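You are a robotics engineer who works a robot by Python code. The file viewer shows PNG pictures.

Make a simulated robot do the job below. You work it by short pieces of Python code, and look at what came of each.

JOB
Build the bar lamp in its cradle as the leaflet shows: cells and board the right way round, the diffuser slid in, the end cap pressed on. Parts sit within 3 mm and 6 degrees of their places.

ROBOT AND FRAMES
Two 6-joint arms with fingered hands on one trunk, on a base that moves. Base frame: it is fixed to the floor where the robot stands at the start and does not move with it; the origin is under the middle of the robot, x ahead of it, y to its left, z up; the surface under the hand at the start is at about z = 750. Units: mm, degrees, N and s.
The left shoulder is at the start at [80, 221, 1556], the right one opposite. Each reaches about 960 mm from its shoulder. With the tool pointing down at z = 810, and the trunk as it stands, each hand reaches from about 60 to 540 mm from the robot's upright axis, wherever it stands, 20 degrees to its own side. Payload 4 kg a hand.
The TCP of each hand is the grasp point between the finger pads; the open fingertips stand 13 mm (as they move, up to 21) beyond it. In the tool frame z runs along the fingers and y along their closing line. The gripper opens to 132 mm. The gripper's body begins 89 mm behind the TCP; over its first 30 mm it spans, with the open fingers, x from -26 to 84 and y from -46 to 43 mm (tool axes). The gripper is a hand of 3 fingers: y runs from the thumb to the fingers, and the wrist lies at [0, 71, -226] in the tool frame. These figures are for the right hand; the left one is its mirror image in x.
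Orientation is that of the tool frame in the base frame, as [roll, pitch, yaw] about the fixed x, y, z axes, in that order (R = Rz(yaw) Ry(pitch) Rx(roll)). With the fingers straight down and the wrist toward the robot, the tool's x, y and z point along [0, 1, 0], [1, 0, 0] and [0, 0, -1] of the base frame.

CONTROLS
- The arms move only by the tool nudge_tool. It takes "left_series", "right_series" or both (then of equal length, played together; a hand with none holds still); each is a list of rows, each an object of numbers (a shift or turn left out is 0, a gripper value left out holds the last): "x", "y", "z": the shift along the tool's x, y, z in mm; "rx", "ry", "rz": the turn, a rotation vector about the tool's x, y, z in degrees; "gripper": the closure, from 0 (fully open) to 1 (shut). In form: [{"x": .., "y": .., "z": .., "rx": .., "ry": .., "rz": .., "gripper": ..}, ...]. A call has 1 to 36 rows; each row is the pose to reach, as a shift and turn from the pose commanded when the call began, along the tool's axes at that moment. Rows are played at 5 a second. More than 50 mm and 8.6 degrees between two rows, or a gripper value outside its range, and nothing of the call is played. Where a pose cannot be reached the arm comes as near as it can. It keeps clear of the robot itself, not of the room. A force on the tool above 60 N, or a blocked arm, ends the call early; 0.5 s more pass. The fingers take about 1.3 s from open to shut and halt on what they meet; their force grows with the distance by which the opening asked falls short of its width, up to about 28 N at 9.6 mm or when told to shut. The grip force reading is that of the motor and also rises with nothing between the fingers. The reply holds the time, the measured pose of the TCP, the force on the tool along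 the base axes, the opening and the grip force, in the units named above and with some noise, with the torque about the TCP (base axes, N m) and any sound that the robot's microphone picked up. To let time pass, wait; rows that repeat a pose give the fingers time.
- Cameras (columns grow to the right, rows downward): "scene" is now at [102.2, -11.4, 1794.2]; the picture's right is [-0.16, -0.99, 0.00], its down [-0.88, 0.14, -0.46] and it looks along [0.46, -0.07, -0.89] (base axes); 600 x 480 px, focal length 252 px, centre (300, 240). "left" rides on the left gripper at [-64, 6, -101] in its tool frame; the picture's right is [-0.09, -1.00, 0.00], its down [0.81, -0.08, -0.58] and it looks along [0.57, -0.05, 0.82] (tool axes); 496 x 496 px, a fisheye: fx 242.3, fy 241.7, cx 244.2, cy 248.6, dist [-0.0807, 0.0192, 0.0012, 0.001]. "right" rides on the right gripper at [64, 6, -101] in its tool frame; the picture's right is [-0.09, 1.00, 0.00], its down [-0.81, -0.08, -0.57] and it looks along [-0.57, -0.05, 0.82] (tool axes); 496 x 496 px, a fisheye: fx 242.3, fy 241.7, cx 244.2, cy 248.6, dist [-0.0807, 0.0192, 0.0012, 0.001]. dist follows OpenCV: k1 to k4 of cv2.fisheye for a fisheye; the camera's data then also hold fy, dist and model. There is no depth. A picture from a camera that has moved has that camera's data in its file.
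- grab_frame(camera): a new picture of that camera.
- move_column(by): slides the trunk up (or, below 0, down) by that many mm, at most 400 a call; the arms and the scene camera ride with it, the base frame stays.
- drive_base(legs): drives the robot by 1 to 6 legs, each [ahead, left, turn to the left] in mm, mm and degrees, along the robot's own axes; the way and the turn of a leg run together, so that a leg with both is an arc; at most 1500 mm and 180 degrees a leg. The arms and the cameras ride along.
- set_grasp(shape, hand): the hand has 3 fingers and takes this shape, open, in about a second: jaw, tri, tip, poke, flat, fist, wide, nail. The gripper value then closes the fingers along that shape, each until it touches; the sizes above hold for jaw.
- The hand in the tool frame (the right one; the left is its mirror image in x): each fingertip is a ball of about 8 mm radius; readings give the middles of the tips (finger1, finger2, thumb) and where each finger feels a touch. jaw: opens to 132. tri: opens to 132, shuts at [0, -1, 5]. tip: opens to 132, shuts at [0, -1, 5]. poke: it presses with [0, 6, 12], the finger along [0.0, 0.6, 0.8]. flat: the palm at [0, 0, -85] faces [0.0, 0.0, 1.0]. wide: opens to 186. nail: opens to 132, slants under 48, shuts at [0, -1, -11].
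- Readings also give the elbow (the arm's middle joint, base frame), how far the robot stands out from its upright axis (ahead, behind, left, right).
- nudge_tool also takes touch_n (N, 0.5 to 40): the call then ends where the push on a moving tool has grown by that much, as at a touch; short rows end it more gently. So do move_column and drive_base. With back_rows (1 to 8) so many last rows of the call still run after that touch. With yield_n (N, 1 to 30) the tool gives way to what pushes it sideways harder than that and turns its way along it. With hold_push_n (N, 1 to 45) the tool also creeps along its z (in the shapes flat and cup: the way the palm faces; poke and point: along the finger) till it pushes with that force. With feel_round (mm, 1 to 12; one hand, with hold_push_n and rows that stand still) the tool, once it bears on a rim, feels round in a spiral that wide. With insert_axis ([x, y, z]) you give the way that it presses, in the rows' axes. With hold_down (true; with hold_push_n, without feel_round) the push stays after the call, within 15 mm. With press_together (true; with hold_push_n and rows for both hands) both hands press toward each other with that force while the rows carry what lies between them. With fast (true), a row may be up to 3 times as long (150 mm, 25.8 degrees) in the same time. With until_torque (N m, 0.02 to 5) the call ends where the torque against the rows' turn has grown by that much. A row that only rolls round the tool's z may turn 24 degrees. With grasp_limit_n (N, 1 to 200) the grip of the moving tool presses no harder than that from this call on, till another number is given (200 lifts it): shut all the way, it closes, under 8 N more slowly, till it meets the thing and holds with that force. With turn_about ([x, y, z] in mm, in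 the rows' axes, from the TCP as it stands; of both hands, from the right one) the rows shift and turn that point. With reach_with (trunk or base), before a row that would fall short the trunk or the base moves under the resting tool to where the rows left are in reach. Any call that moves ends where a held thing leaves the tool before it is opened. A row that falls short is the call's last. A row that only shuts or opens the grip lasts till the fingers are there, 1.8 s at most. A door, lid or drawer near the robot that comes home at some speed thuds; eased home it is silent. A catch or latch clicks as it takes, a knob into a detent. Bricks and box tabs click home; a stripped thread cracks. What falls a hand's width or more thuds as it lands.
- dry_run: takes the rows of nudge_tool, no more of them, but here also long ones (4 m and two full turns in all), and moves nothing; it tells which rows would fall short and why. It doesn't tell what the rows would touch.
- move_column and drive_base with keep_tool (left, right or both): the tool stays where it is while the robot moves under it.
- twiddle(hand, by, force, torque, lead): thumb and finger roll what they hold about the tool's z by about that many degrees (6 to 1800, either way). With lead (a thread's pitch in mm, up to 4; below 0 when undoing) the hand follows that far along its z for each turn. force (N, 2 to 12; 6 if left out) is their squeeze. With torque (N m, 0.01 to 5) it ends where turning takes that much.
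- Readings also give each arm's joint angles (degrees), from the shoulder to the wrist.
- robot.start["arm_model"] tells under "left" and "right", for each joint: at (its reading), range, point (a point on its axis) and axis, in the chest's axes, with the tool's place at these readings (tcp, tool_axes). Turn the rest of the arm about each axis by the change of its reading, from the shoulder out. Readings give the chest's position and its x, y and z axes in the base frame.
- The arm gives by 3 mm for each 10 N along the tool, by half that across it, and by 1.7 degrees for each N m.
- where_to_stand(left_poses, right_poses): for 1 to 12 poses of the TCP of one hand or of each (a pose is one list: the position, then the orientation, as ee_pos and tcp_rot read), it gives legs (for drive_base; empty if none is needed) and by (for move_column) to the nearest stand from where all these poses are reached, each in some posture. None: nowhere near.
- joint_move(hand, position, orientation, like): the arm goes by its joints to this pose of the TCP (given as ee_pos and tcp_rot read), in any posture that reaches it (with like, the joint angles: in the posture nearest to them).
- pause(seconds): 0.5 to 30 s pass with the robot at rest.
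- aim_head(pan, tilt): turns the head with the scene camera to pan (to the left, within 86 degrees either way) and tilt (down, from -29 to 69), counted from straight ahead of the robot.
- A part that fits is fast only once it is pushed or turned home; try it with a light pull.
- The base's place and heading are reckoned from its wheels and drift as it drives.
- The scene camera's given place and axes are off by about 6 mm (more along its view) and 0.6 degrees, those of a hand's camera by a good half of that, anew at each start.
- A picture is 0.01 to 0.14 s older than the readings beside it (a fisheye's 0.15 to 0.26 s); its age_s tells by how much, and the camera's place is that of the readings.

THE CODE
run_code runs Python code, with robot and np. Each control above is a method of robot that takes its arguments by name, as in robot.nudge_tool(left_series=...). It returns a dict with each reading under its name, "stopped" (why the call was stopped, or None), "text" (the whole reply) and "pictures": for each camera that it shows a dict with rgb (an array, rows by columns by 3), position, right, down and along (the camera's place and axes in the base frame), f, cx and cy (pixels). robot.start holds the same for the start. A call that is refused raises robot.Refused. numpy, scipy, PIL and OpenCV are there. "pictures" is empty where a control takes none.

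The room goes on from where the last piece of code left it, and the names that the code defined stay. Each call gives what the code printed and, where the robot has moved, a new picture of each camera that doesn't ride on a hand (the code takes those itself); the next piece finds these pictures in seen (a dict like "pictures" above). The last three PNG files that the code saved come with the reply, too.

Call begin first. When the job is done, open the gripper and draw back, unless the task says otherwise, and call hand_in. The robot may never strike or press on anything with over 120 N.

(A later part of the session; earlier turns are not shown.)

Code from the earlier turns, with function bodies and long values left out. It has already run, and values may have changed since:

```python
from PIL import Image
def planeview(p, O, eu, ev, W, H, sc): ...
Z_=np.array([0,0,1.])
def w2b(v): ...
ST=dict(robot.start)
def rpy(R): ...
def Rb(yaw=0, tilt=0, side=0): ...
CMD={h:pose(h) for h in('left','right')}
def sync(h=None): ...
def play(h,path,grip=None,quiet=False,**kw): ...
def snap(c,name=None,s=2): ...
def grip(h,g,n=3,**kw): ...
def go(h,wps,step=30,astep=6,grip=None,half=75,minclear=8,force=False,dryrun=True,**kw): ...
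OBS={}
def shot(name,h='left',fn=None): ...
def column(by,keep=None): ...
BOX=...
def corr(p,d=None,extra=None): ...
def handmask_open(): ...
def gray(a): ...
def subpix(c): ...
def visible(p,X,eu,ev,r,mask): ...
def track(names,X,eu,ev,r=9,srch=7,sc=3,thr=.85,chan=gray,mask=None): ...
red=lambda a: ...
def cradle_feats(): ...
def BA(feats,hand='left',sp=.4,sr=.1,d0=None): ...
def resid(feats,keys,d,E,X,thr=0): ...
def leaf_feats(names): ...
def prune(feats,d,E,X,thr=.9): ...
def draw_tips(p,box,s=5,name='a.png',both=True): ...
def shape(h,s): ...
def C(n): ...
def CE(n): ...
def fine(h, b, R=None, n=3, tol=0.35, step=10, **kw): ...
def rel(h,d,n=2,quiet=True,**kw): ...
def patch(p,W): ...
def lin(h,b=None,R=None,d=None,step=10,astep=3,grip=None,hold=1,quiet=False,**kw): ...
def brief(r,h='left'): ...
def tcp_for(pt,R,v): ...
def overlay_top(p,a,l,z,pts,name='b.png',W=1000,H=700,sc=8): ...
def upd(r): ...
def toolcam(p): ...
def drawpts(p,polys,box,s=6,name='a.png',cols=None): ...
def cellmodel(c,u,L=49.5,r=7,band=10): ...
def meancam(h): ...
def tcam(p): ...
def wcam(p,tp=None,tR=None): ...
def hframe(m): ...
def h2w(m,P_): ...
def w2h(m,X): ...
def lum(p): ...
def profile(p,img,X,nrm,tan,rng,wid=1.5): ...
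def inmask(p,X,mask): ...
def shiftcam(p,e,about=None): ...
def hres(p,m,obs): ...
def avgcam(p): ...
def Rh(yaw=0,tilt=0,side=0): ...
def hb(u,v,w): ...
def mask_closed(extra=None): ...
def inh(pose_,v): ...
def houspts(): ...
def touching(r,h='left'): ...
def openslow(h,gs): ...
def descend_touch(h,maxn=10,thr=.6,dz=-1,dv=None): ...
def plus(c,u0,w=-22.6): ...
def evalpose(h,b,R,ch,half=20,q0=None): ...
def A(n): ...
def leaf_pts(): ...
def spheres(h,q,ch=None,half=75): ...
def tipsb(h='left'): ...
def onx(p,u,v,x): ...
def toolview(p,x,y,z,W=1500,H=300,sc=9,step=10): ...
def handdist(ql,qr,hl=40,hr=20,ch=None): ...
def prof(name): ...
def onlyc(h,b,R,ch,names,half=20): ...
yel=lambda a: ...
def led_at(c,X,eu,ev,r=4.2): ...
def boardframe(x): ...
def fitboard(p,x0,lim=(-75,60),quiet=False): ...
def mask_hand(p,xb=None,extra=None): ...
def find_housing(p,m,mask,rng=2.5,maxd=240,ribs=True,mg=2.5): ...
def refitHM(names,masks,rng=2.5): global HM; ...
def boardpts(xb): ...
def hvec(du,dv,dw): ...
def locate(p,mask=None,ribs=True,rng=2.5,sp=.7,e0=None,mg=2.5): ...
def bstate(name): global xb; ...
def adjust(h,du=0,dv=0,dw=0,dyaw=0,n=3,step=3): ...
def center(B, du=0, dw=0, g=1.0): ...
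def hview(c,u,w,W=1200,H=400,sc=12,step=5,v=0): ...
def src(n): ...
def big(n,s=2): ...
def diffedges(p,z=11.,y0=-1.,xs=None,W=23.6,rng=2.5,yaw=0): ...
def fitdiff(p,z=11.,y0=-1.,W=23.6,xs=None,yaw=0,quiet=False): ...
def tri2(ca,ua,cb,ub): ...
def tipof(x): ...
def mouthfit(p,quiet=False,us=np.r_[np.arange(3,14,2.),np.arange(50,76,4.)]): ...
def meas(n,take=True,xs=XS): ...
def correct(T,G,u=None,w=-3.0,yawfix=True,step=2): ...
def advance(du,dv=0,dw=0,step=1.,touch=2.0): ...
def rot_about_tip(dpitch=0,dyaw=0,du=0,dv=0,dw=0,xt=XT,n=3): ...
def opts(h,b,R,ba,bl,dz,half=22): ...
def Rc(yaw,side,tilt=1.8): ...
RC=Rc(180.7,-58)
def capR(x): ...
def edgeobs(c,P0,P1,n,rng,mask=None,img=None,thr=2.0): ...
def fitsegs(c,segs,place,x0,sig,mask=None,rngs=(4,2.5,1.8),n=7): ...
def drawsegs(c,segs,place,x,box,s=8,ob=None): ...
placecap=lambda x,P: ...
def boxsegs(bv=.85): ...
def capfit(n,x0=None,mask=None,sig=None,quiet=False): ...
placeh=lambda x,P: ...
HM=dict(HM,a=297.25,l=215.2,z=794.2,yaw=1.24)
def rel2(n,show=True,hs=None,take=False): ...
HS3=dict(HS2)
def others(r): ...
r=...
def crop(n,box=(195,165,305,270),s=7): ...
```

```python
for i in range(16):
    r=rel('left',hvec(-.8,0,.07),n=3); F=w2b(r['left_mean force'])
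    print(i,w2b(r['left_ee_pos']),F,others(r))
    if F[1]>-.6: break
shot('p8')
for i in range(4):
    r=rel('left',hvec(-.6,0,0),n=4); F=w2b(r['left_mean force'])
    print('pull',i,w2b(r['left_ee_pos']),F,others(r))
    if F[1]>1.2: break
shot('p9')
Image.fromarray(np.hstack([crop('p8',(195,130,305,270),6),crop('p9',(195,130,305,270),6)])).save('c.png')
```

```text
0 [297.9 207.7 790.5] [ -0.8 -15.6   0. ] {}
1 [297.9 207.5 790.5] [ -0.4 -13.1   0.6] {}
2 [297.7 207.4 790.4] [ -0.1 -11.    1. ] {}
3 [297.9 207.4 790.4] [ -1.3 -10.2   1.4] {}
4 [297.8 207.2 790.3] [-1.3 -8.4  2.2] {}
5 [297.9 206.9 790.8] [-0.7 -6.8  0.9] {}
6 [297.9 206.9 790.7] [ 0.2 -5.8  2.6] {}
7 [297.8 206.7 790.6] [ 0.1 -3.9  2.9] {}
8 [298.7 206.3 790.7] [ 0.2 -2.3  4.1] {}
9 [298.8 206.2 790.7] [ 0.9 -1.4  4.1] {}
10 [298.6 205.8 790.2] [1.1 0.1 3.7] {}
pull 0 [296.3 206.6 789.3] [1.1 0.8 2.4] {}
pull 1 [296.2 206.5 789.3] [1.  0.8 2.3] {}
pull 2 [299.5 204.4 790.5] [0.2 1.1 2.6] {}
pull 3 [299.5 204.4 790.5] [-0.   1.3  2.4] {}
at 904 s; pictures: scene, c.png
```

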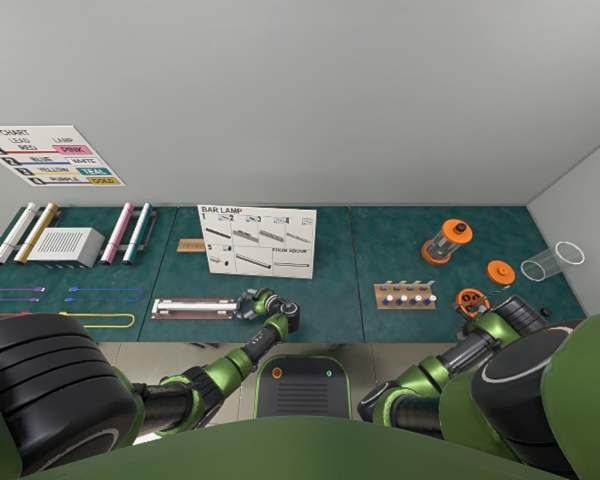

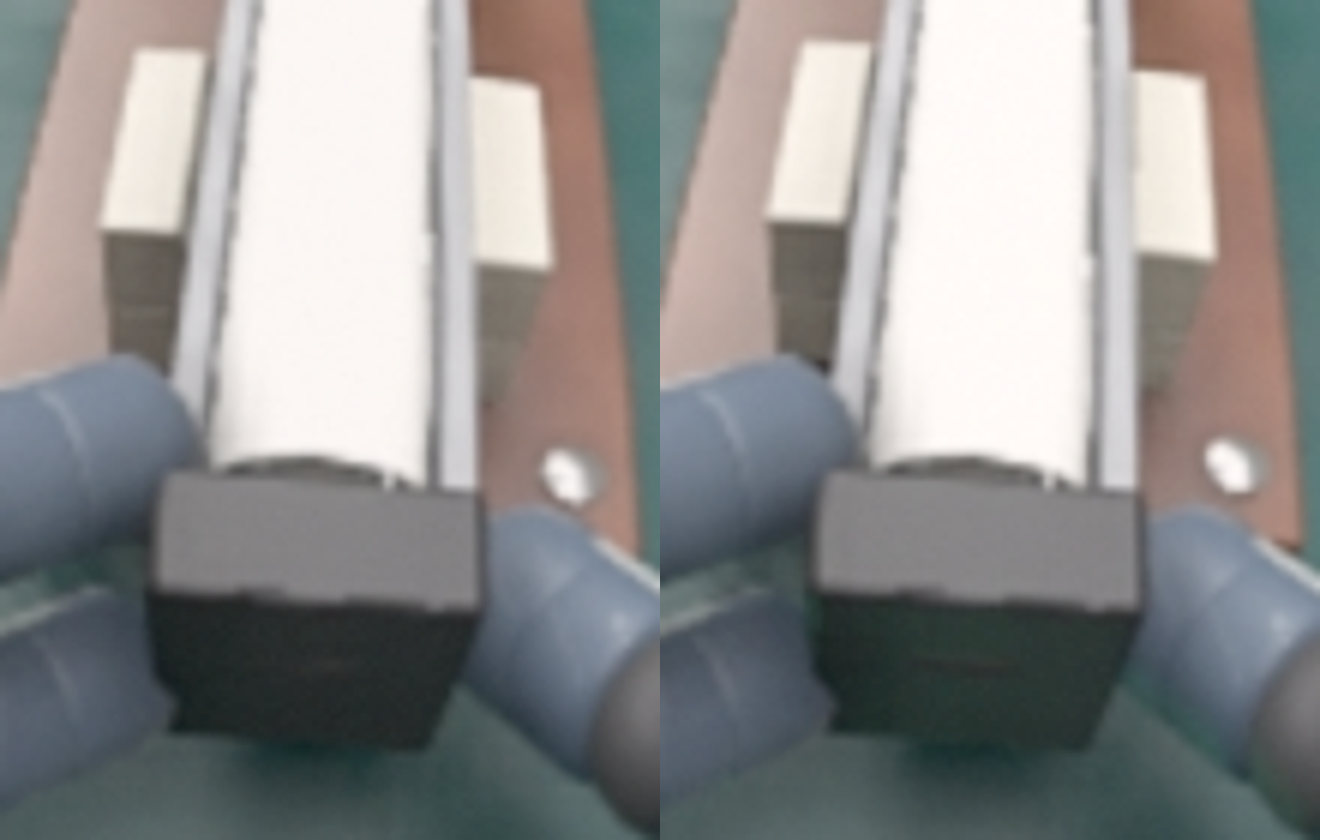

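```python
r=rel('left',hvec(.5,0,.9),n=4); print(w2b(r['left_mean force']))
for i in range(10):
    r=rel('left',hvec(.7,0,0),n=4); F=w2b(r['left_mean force']); print(i,w2b(r['left_ee_pos']),F,others(r))
    if -F[1]>3: break
r=rel('left',hvec(-1,0,0),n=4); print(w2b(r['left_mean force']))
r=play('left',[CMD['left']]*5,grasp_limit_n=6,quiet=True); brief(r)
openslow('left',[.82,.80,.78,.76,.73,.70,.67,.64,.64]); print(others(ST))
shot('p10','left','a.png')
adjust('left',du=-22,dw=10,step=4)
shot('p11','left','b.png')
```

```text
[0.1 0.9 1.8]
0 [299.  203.9 790.4] [ 0.6 -0.4  1.4] {}
1 [297.2 206.3 791. ] [ 0.7 -0.8  1.2] {}
2 [297.2 206.3 791. ] [ 0.3 -0.9  1.3] {}
3 [298.2 206.  791.7] [ 0.6 -1.6  1.4] {}
4 [298.2 206.3 791.7] [ 0.6 -3.   0.7] {}
[ 0.7 -2.3  1.3]
[297.9 205.9 791.9] F [-0.3 -1.9  0.9] T [-0.0, 0.02, -0.07] {'mean force': [-1.31, -1.84, 0.77], 'opening': 22.8, 'grip_force': 6.1, 'fingertips': [[-12.4, 19.1, 4.5], [12.3, 19.4, 5.2], [0.3, -20.4, 4.1]], 'touch': [[-10.6, 13.5, 3.0], [11.1, 13.4, 4.3], [0.5, -12.9, 5.7]]} {"left joints allow a turn about the tool's z of": [30.0, -70.0]} None
[297.9 208.4 790.9] F [ 0.1 -0.3  0.3] T [-0.04, -0.0, -0.01] {'mean force': [-0.33, -0.3, 0.41], 'opening': 46.5, 'grip_force': 0.0, 'fingertips': [[-12.1, 31.0, 4.6], [12.8, 30.9, 4.5], [-0.5, -32.1, 4.2]]} {"left joints allow a turn about the tool's z of": [30.0, -70.0]} None
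{}
at 918 s; pictures: scene, a.png, b.png
```

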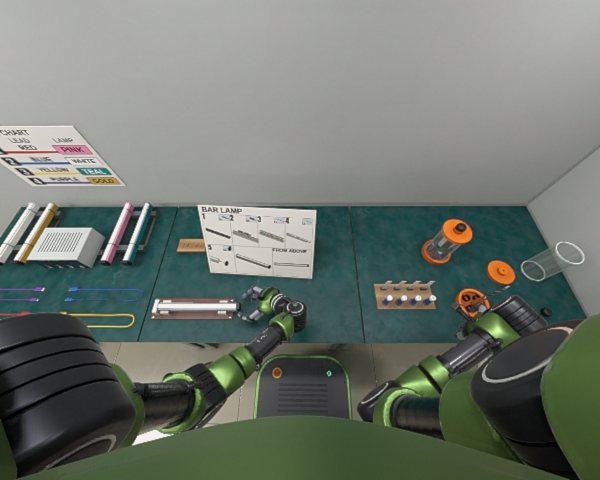

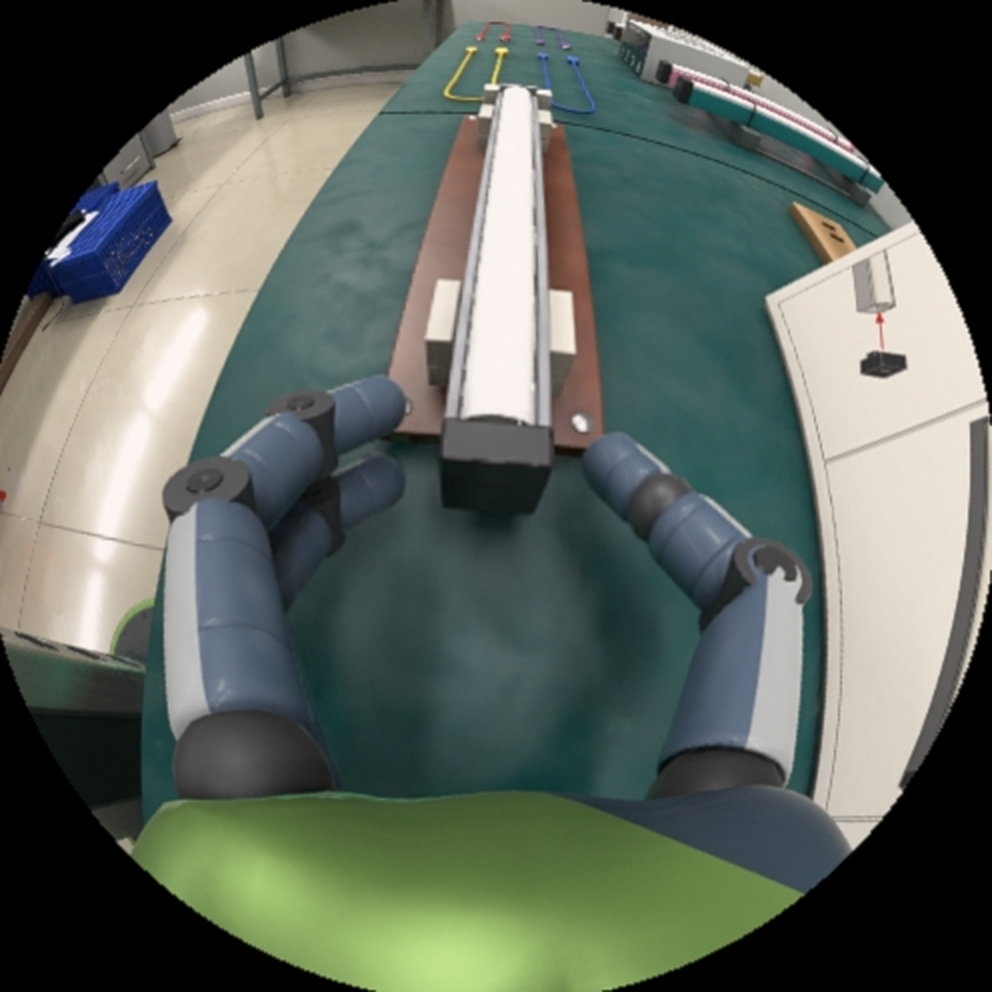

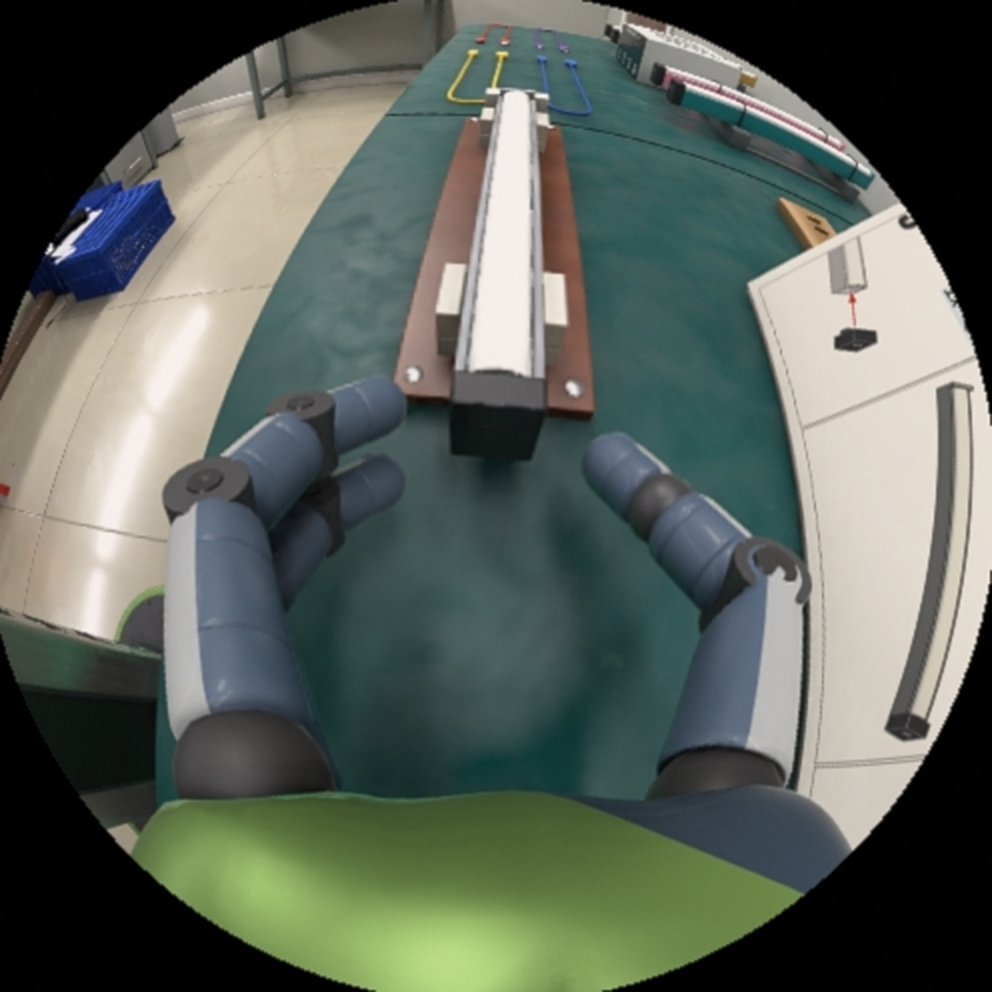

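```python
IGN=[]; BOX['housing']=([283,202,750],[312,505,802])
go('left',[([298,150,835],RC)],step=10,half=25,minclear=0)
go('left',[([298,150,850],Rc(-150,-30)),([296,175,850],Rb(-100,3))],step=20,astep=5,half=25,minclear=8)
go('left',[([255,212,838],Rb(-88.8,0,0))],step=15,astep=5,half=25,minclear=8)
shot('z1','left','a.png'); print(w2b(A('z1')['position']))
c=A('z1'); O,u,v=hframe(HM)
im=Image.fromarray(planeview(c,h2w(HM,[10,-13.5,-9]),-u,-Z_,1000,600,12)); im=Image.fromarray((255*(np.array(im)/255.)**.7).astype(np.uint8)); im.save('b.png')
go('left',[([360,215,838],Rb(-88.8,0,0))],step=20,astep=5,half=25,minclear=8)
shot('z2','left'); print(w2b(A('z2')['position']))
hview(A('z2'),15,3,W=1200,H=500,sc=12,step=5).save('c.png')
```

```text
left ikerr 0.0 dq 1 q [ -47.7   -5.2    0.    75.1  -65.2  -85.9 -138.8] {'wall': (445, 'fing'), 'leaf': (90, 'fing'), 'table': (66, 'palm'), 'obj': (7, 'tip/housing')}
left at [299.8 151.3 834.9] err [ 1.8  1.3 -0.1] [-0.1 -0.1  0.1] F [ 0.2 -0.1 -0.6] open 46.5 gf 0.1 q [ -47.8   -6.     0.    76.4  -65.2  -86.1 -138.8] stop None
left ikerr 0.0 dq 4 q [-15.  -16.7   0.  106.9 -36.9 -92.9 -86.8] {'wall': (434, 'palm'), 'leaf': (105, 'fing'), 'table': (100, 'palm'), 'obj': (31, 'tip/housing')}
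left at [295.9 176.4 849.7] err [-0.1  1.4 -0.3] [-0.  -0.  -0.3] F [-0.5 -0.4  0.1] open 46.5 gf 0.0 q [-14.9 -17.4   0.  107.9 -37.  -92.7 -87.1] stop None
left ikerr 0.0 dq 2 q [-11.1 -21.5   0.  107.9 -39.2 -94.8 -78.9] {'wall': (470, 'palm'), 'leaf': (152, 'tip'), 'table': (155, 'palm'), 'obj': (26, 'tip/housing')}
left at [254.4 214.3 839.2] err [-0.6  2.3  1.2] [-0.2 -0.  -0. ] F [-0.6  0.   0.1] open 46.5 gf 0.0 q [-10.5 -22.2   0.  108.8 -39.  -94.2 -79.2] stop None
[191.9 204.8 942.6]
left ikerr 0.0 dq 3 q [ -7.5  -5.9   0.   94.7 -39.7 -94.3 -83.3] {'wall': (398, 'wrist'), 'leaf': (86, 'tip'), 'table': (155, 'palm'), 'obj': (20, 'tip/housing')}
left at [360.4 216.6 837.2] err [ 0.4  1.6 -0.8] [-0.2 -0.   0.1] F [ 0.6 -0.1 -0.1] open 46.5 gf 0.0 q [ -7.   -6.6   0.   95.8 -39.4 -94.1 -83.6] stop None
[297.  207.3 941.4]
at 931 s; pictures: scene, a.png, b.png, c.png
```

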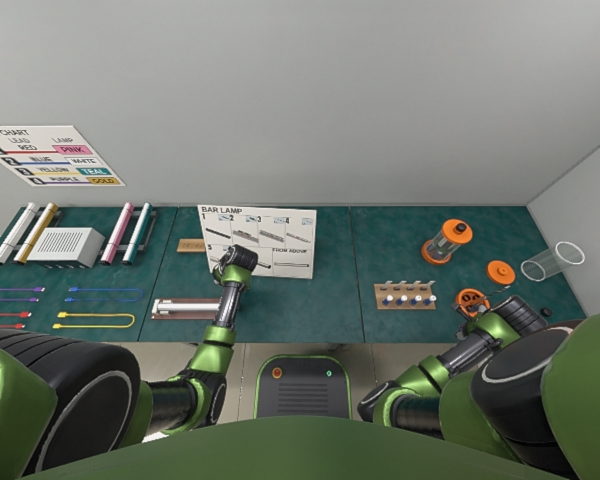

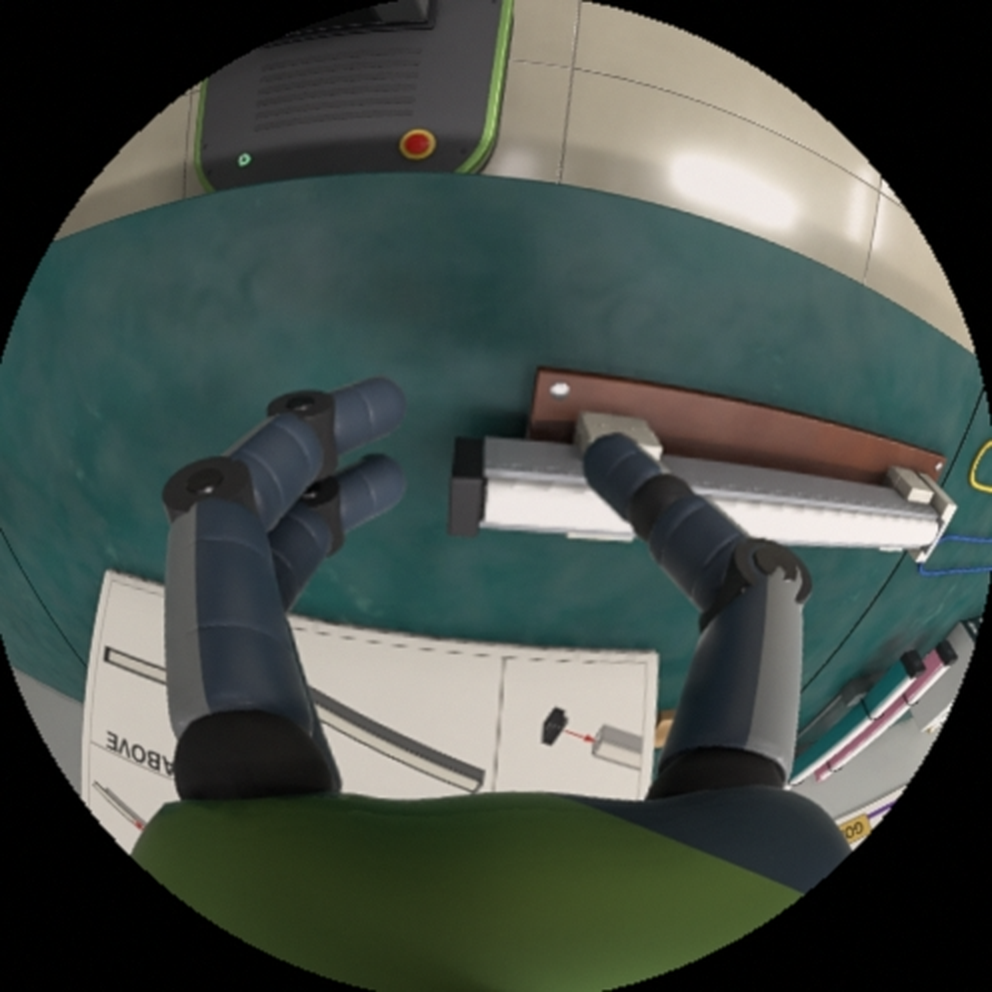

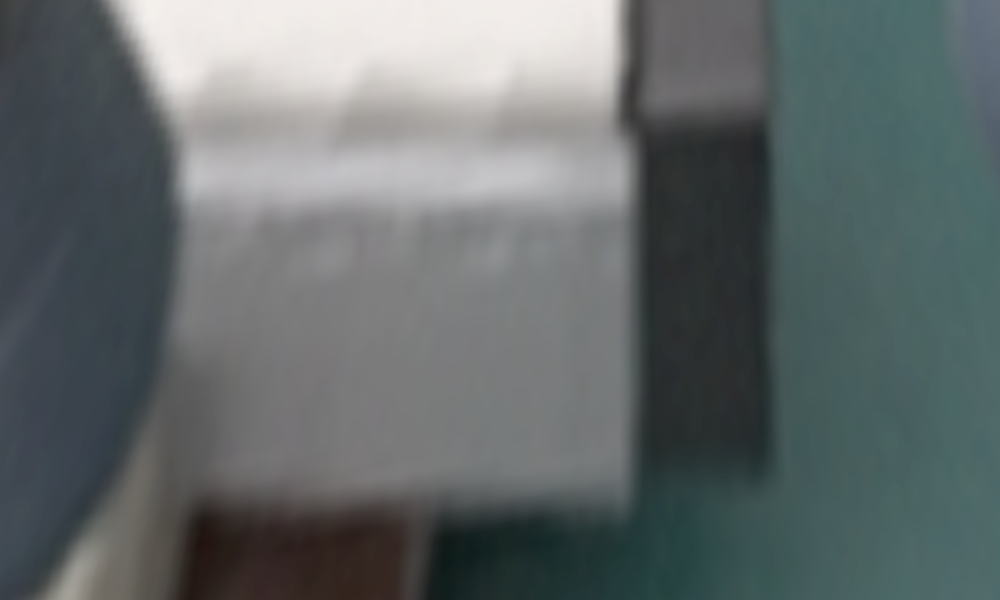

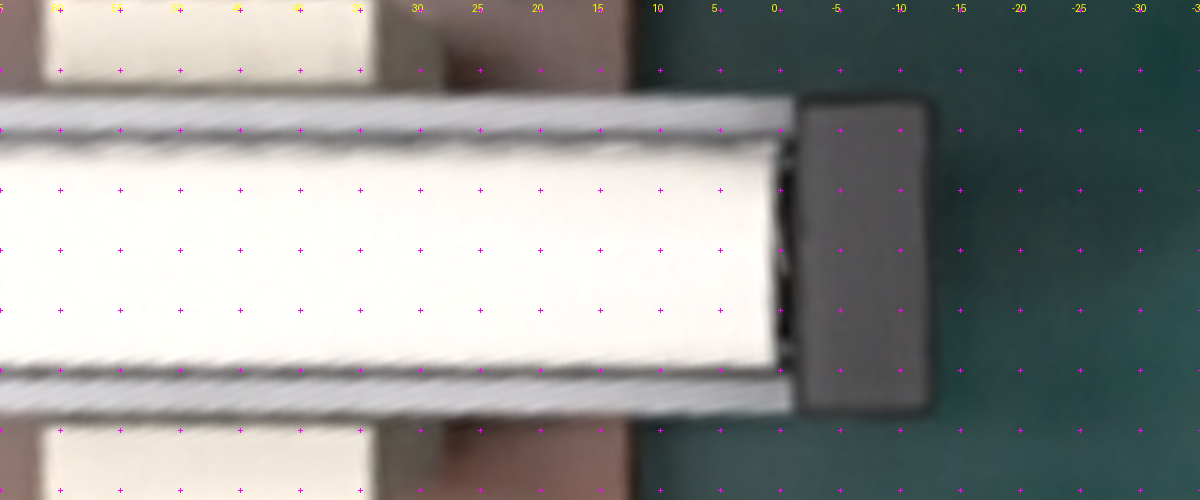

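```python
go('left',[([340,230,865],Rb(-80,5))],step=20,astep=5,half=25,minclear=8)
column(60)
go('left',[([345,380,870],Rb(-60,8)),([345,500,862],Rb(-45,8))],step=25,astep=5,half=25,minclear=8)
shot('z3','left','a.png'); print(w2b(A('z3')['position']))
hview(A('z3'),250,0,W=1400,H=500,sc=10,step=5).save('b.png')
```

```text
left ikerr 0.0 dq 3 q [ -1.5  -8.5   0.  102.7 -34.9 -99.7 -83.7] {'wall': (400, 'wrist'), 'leaf': (89, 'tip'), 'table': (158, 'palm'), 'obj': (39, 'tip/housing')}
left at [340.8 230.1 864.9] err [ 0.8  0.1 -0.1] [-0.2 -0.1 -0.2] F [0.1 0.1 0.6] open 46.5 gf 0.1 q [ -0.9  -9.3   0.  103.6 -34.6 -99.1 -84.2] stop None
chest z 1542.7 None
left at [340.5 230.4 924.5] err [0. 0. 0.] [0. 0. 0.] F [ 0.3 -0.6 -0.5] open 46.5 gf 0.0 q [ -1.   -9.3   0.  103.7 -34.7 -99.2 -84.2] stop None
right at [ 236.9 -540.2  993.2] err [0. 0. 0.] [0. 0. 0.] F [ 0.1 -1.3 -0.1] open 38.9 gf 0.0 q [  57.1  -14.3    0.   119.1   -1.4 -111.4  -11.8] stop None
left ikerr 0.0 dq 4 q [ 38.8  12.9   0.   68.  -32.1 -85.3 -80.6] {'wall': (388, 'wrist'), 'leaf': (117, 'tip'), 'table': (178, 'palm'), 'obj': (44, 'tip/housing')}
left at [344.4 502.1 861.5] err [-0.6  2.1 -0.5] [-0.2  0.1  0.3] F [ 0.9 -0.6  1. ] open 46.5 gf 0.0 q [ 39.6  12.5   0.   68.6 -31.9 -85.1 -81.2] stop None
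[296.4 461.3 966.3]
at 938 s; pictures: scene, a.png, b.png
```

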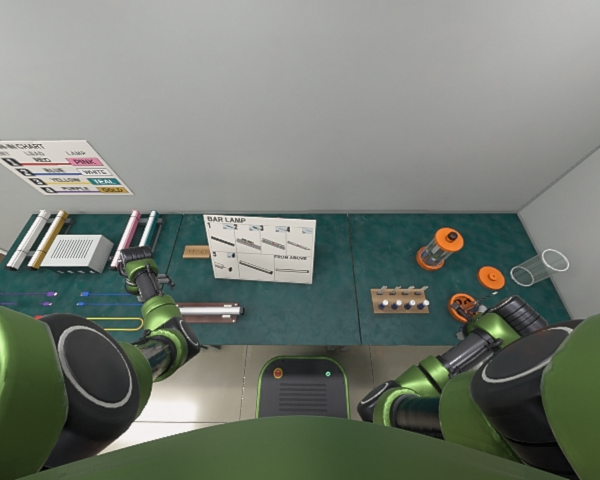

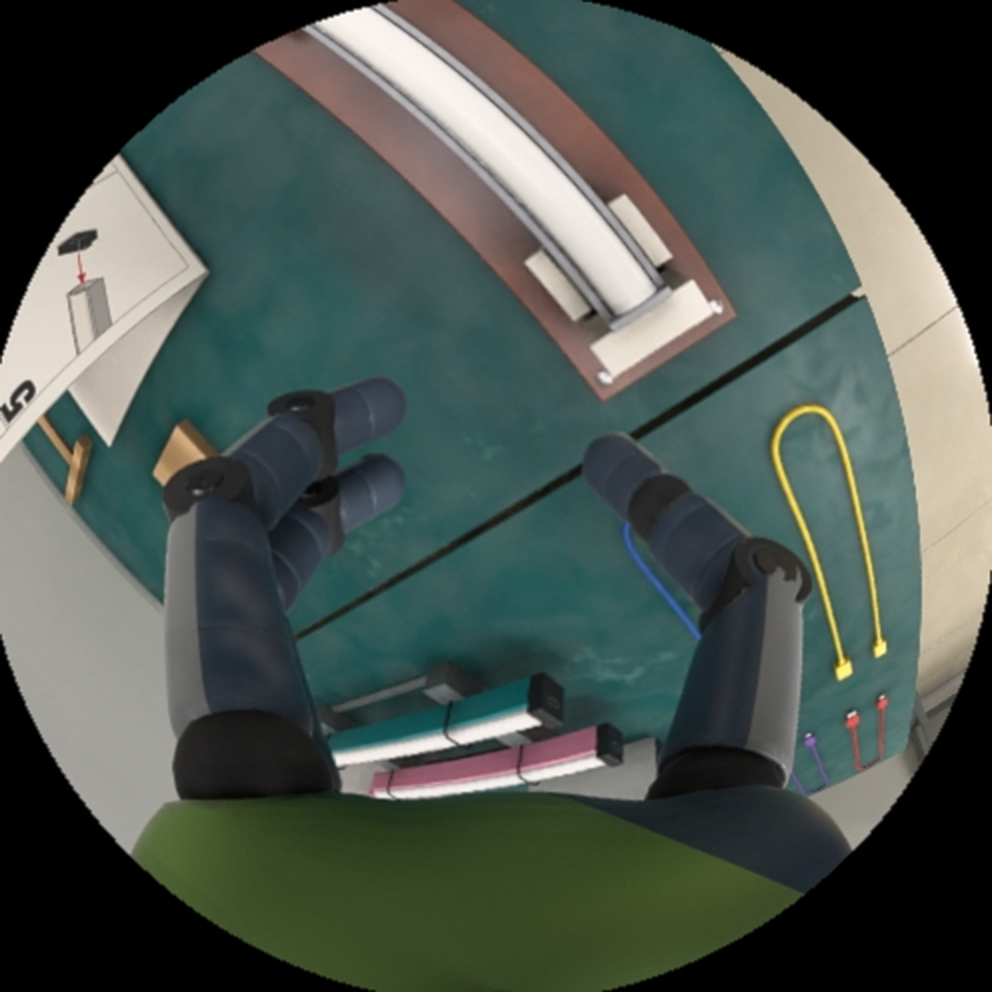

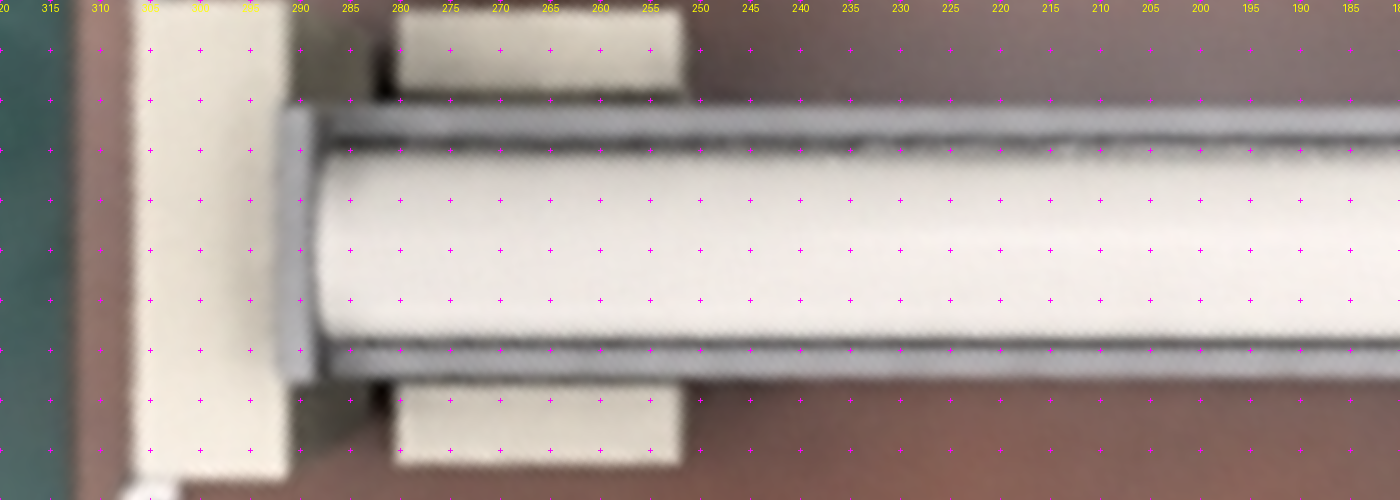

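```python
go('left',[([300,470,930],Rb(0,28)),([260,480,990],Rb(25,35))],step=25,astep=6,half=25,minclear=8)
grip('left',0.0,n=7,grasp_limit_n=200); grip('right',0.0,n=7)
r=upd(robot.drive_base(legs=[[-100,0,0]])); sync(); print(r['stopped'],others(r))
upd(robot.pause(seconds=2)); print(others(ST), ST['left_opening'], ST['right_opening'])
p=snap('scene','a.png')
Image.fromarray(robot.start['pictures']['scene']['rgb']).resize((1200,960),Image.BICUBIC).save('b.png')
Image.fromarray(p['rgb']).crop((130,170,370,320)).resize((1440,900),Image.BICUBIC).save('c.png')
```

```text
left ikerr 0.0 dq 4 q [  56.3   -9.5    0.   113.7   -2.9 -108.4  -32.9] {'wall': (391, 'wrist'), 'leaf': (169, 'fing'), 'table': (180, 'palm'), 'obj': (46, 'tip/housing')}
left at [259.2 479.6 990.4] err [-0.8 -0.4  0.4] [-0.2  0.   0.2] F [ 0.  -0.5  0.5] open 46.6 gf 0.2 q [  57.1   -9.5    0.   113.9   -2.8 -108.8  -33.5] stop None
left at [259.1 479.9 990.6] err [-0.9 -0.1  0.6] [-0.3  0.1  0.2] F [ 0.1  0.4 -0.6] open 131.4 gf 0.1 q [  57.1   -9.5    0.   113.9   -2.8 -108.9  -33.5] stop None
right at [ 236.6 -540.3  993.5] err [-0.3 -0.1  0.3] [-0.  -0.  -0.1] F [ 0.2  0.1 -0.5] open 131.8 gf 0.0 q [  57.2  -14.3    0.   119.    -1.5 -111.4  -11.9] stop None
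None {}
{} 131.4 131.8
at 951 s; pictures: scene, a.png, b.png, c.png
```

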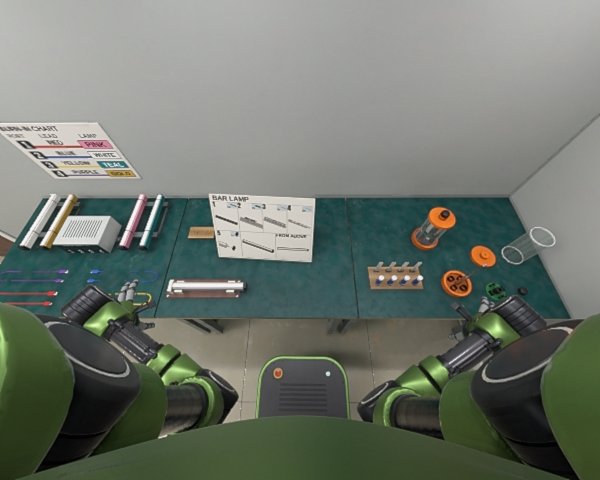

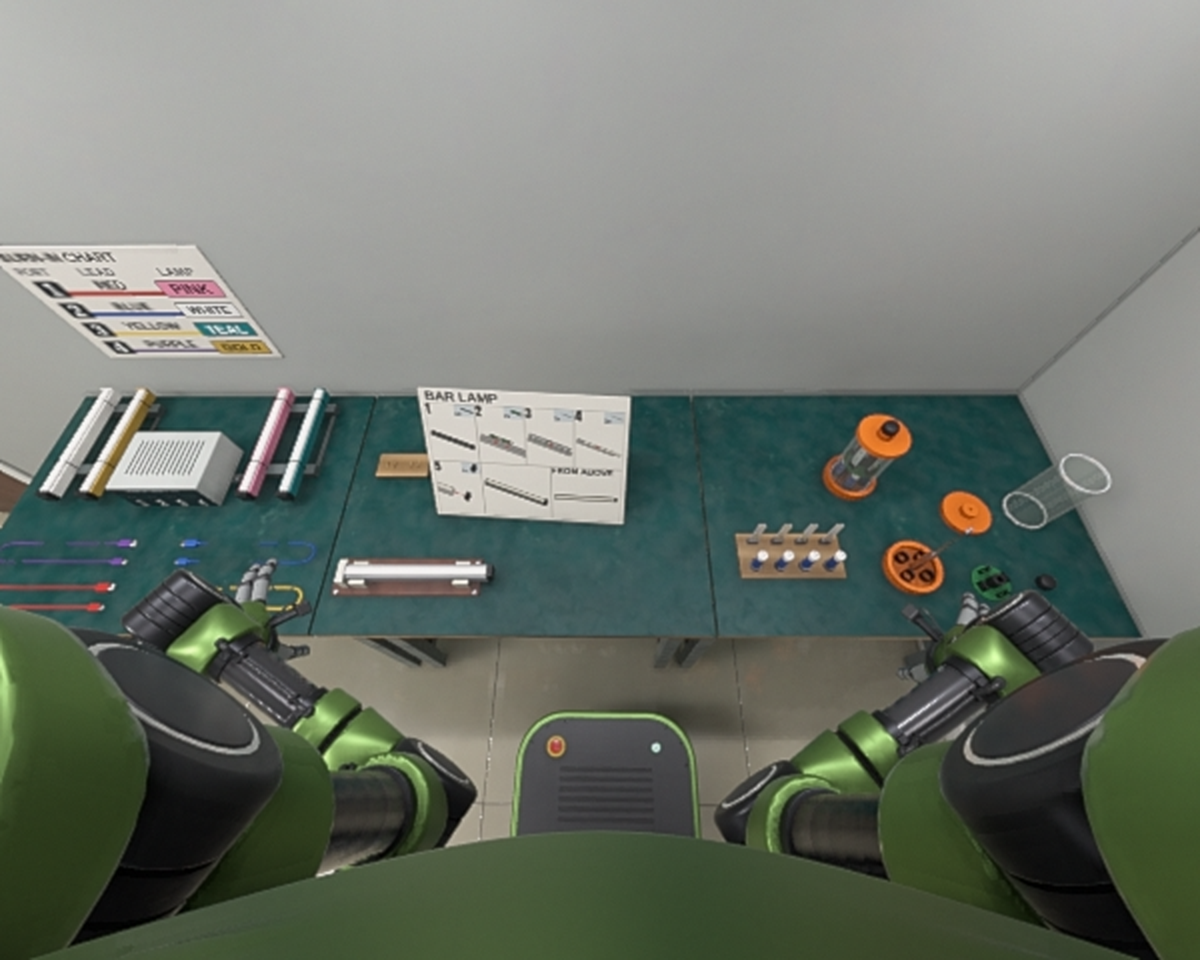

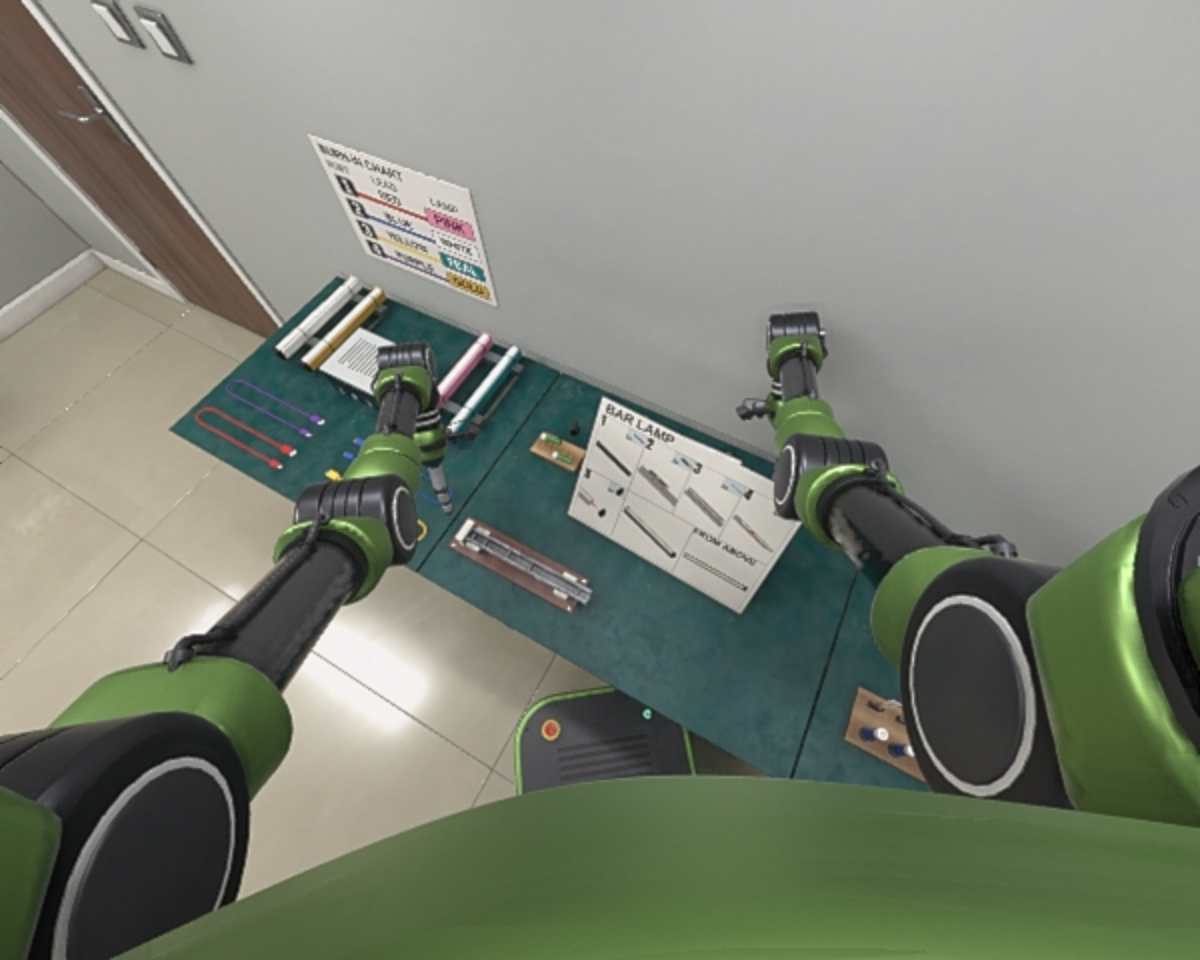

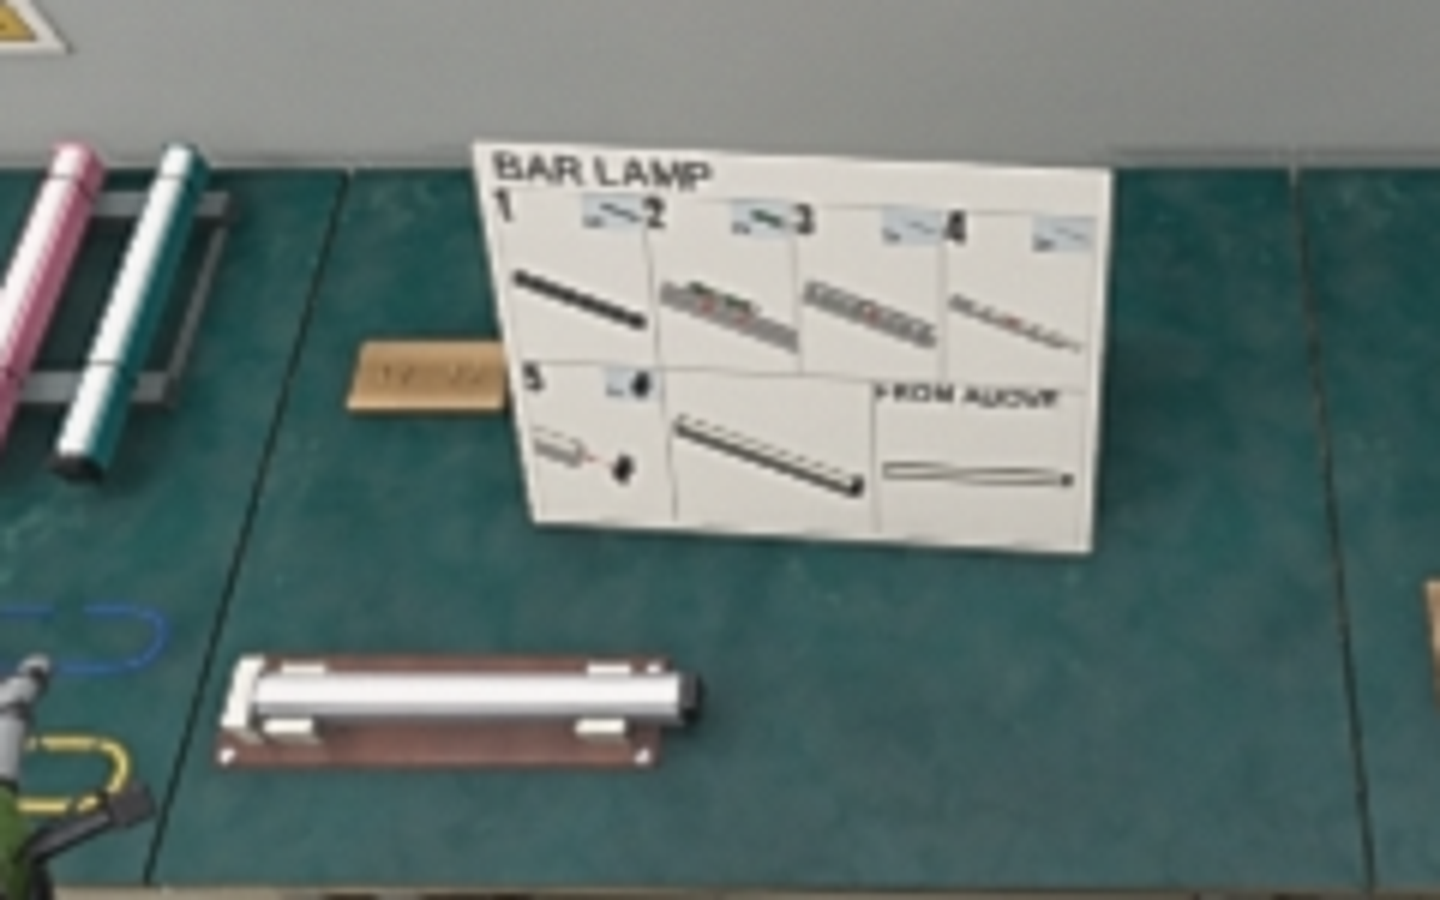

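Request:
hand_in()

```text
Handed in.
```

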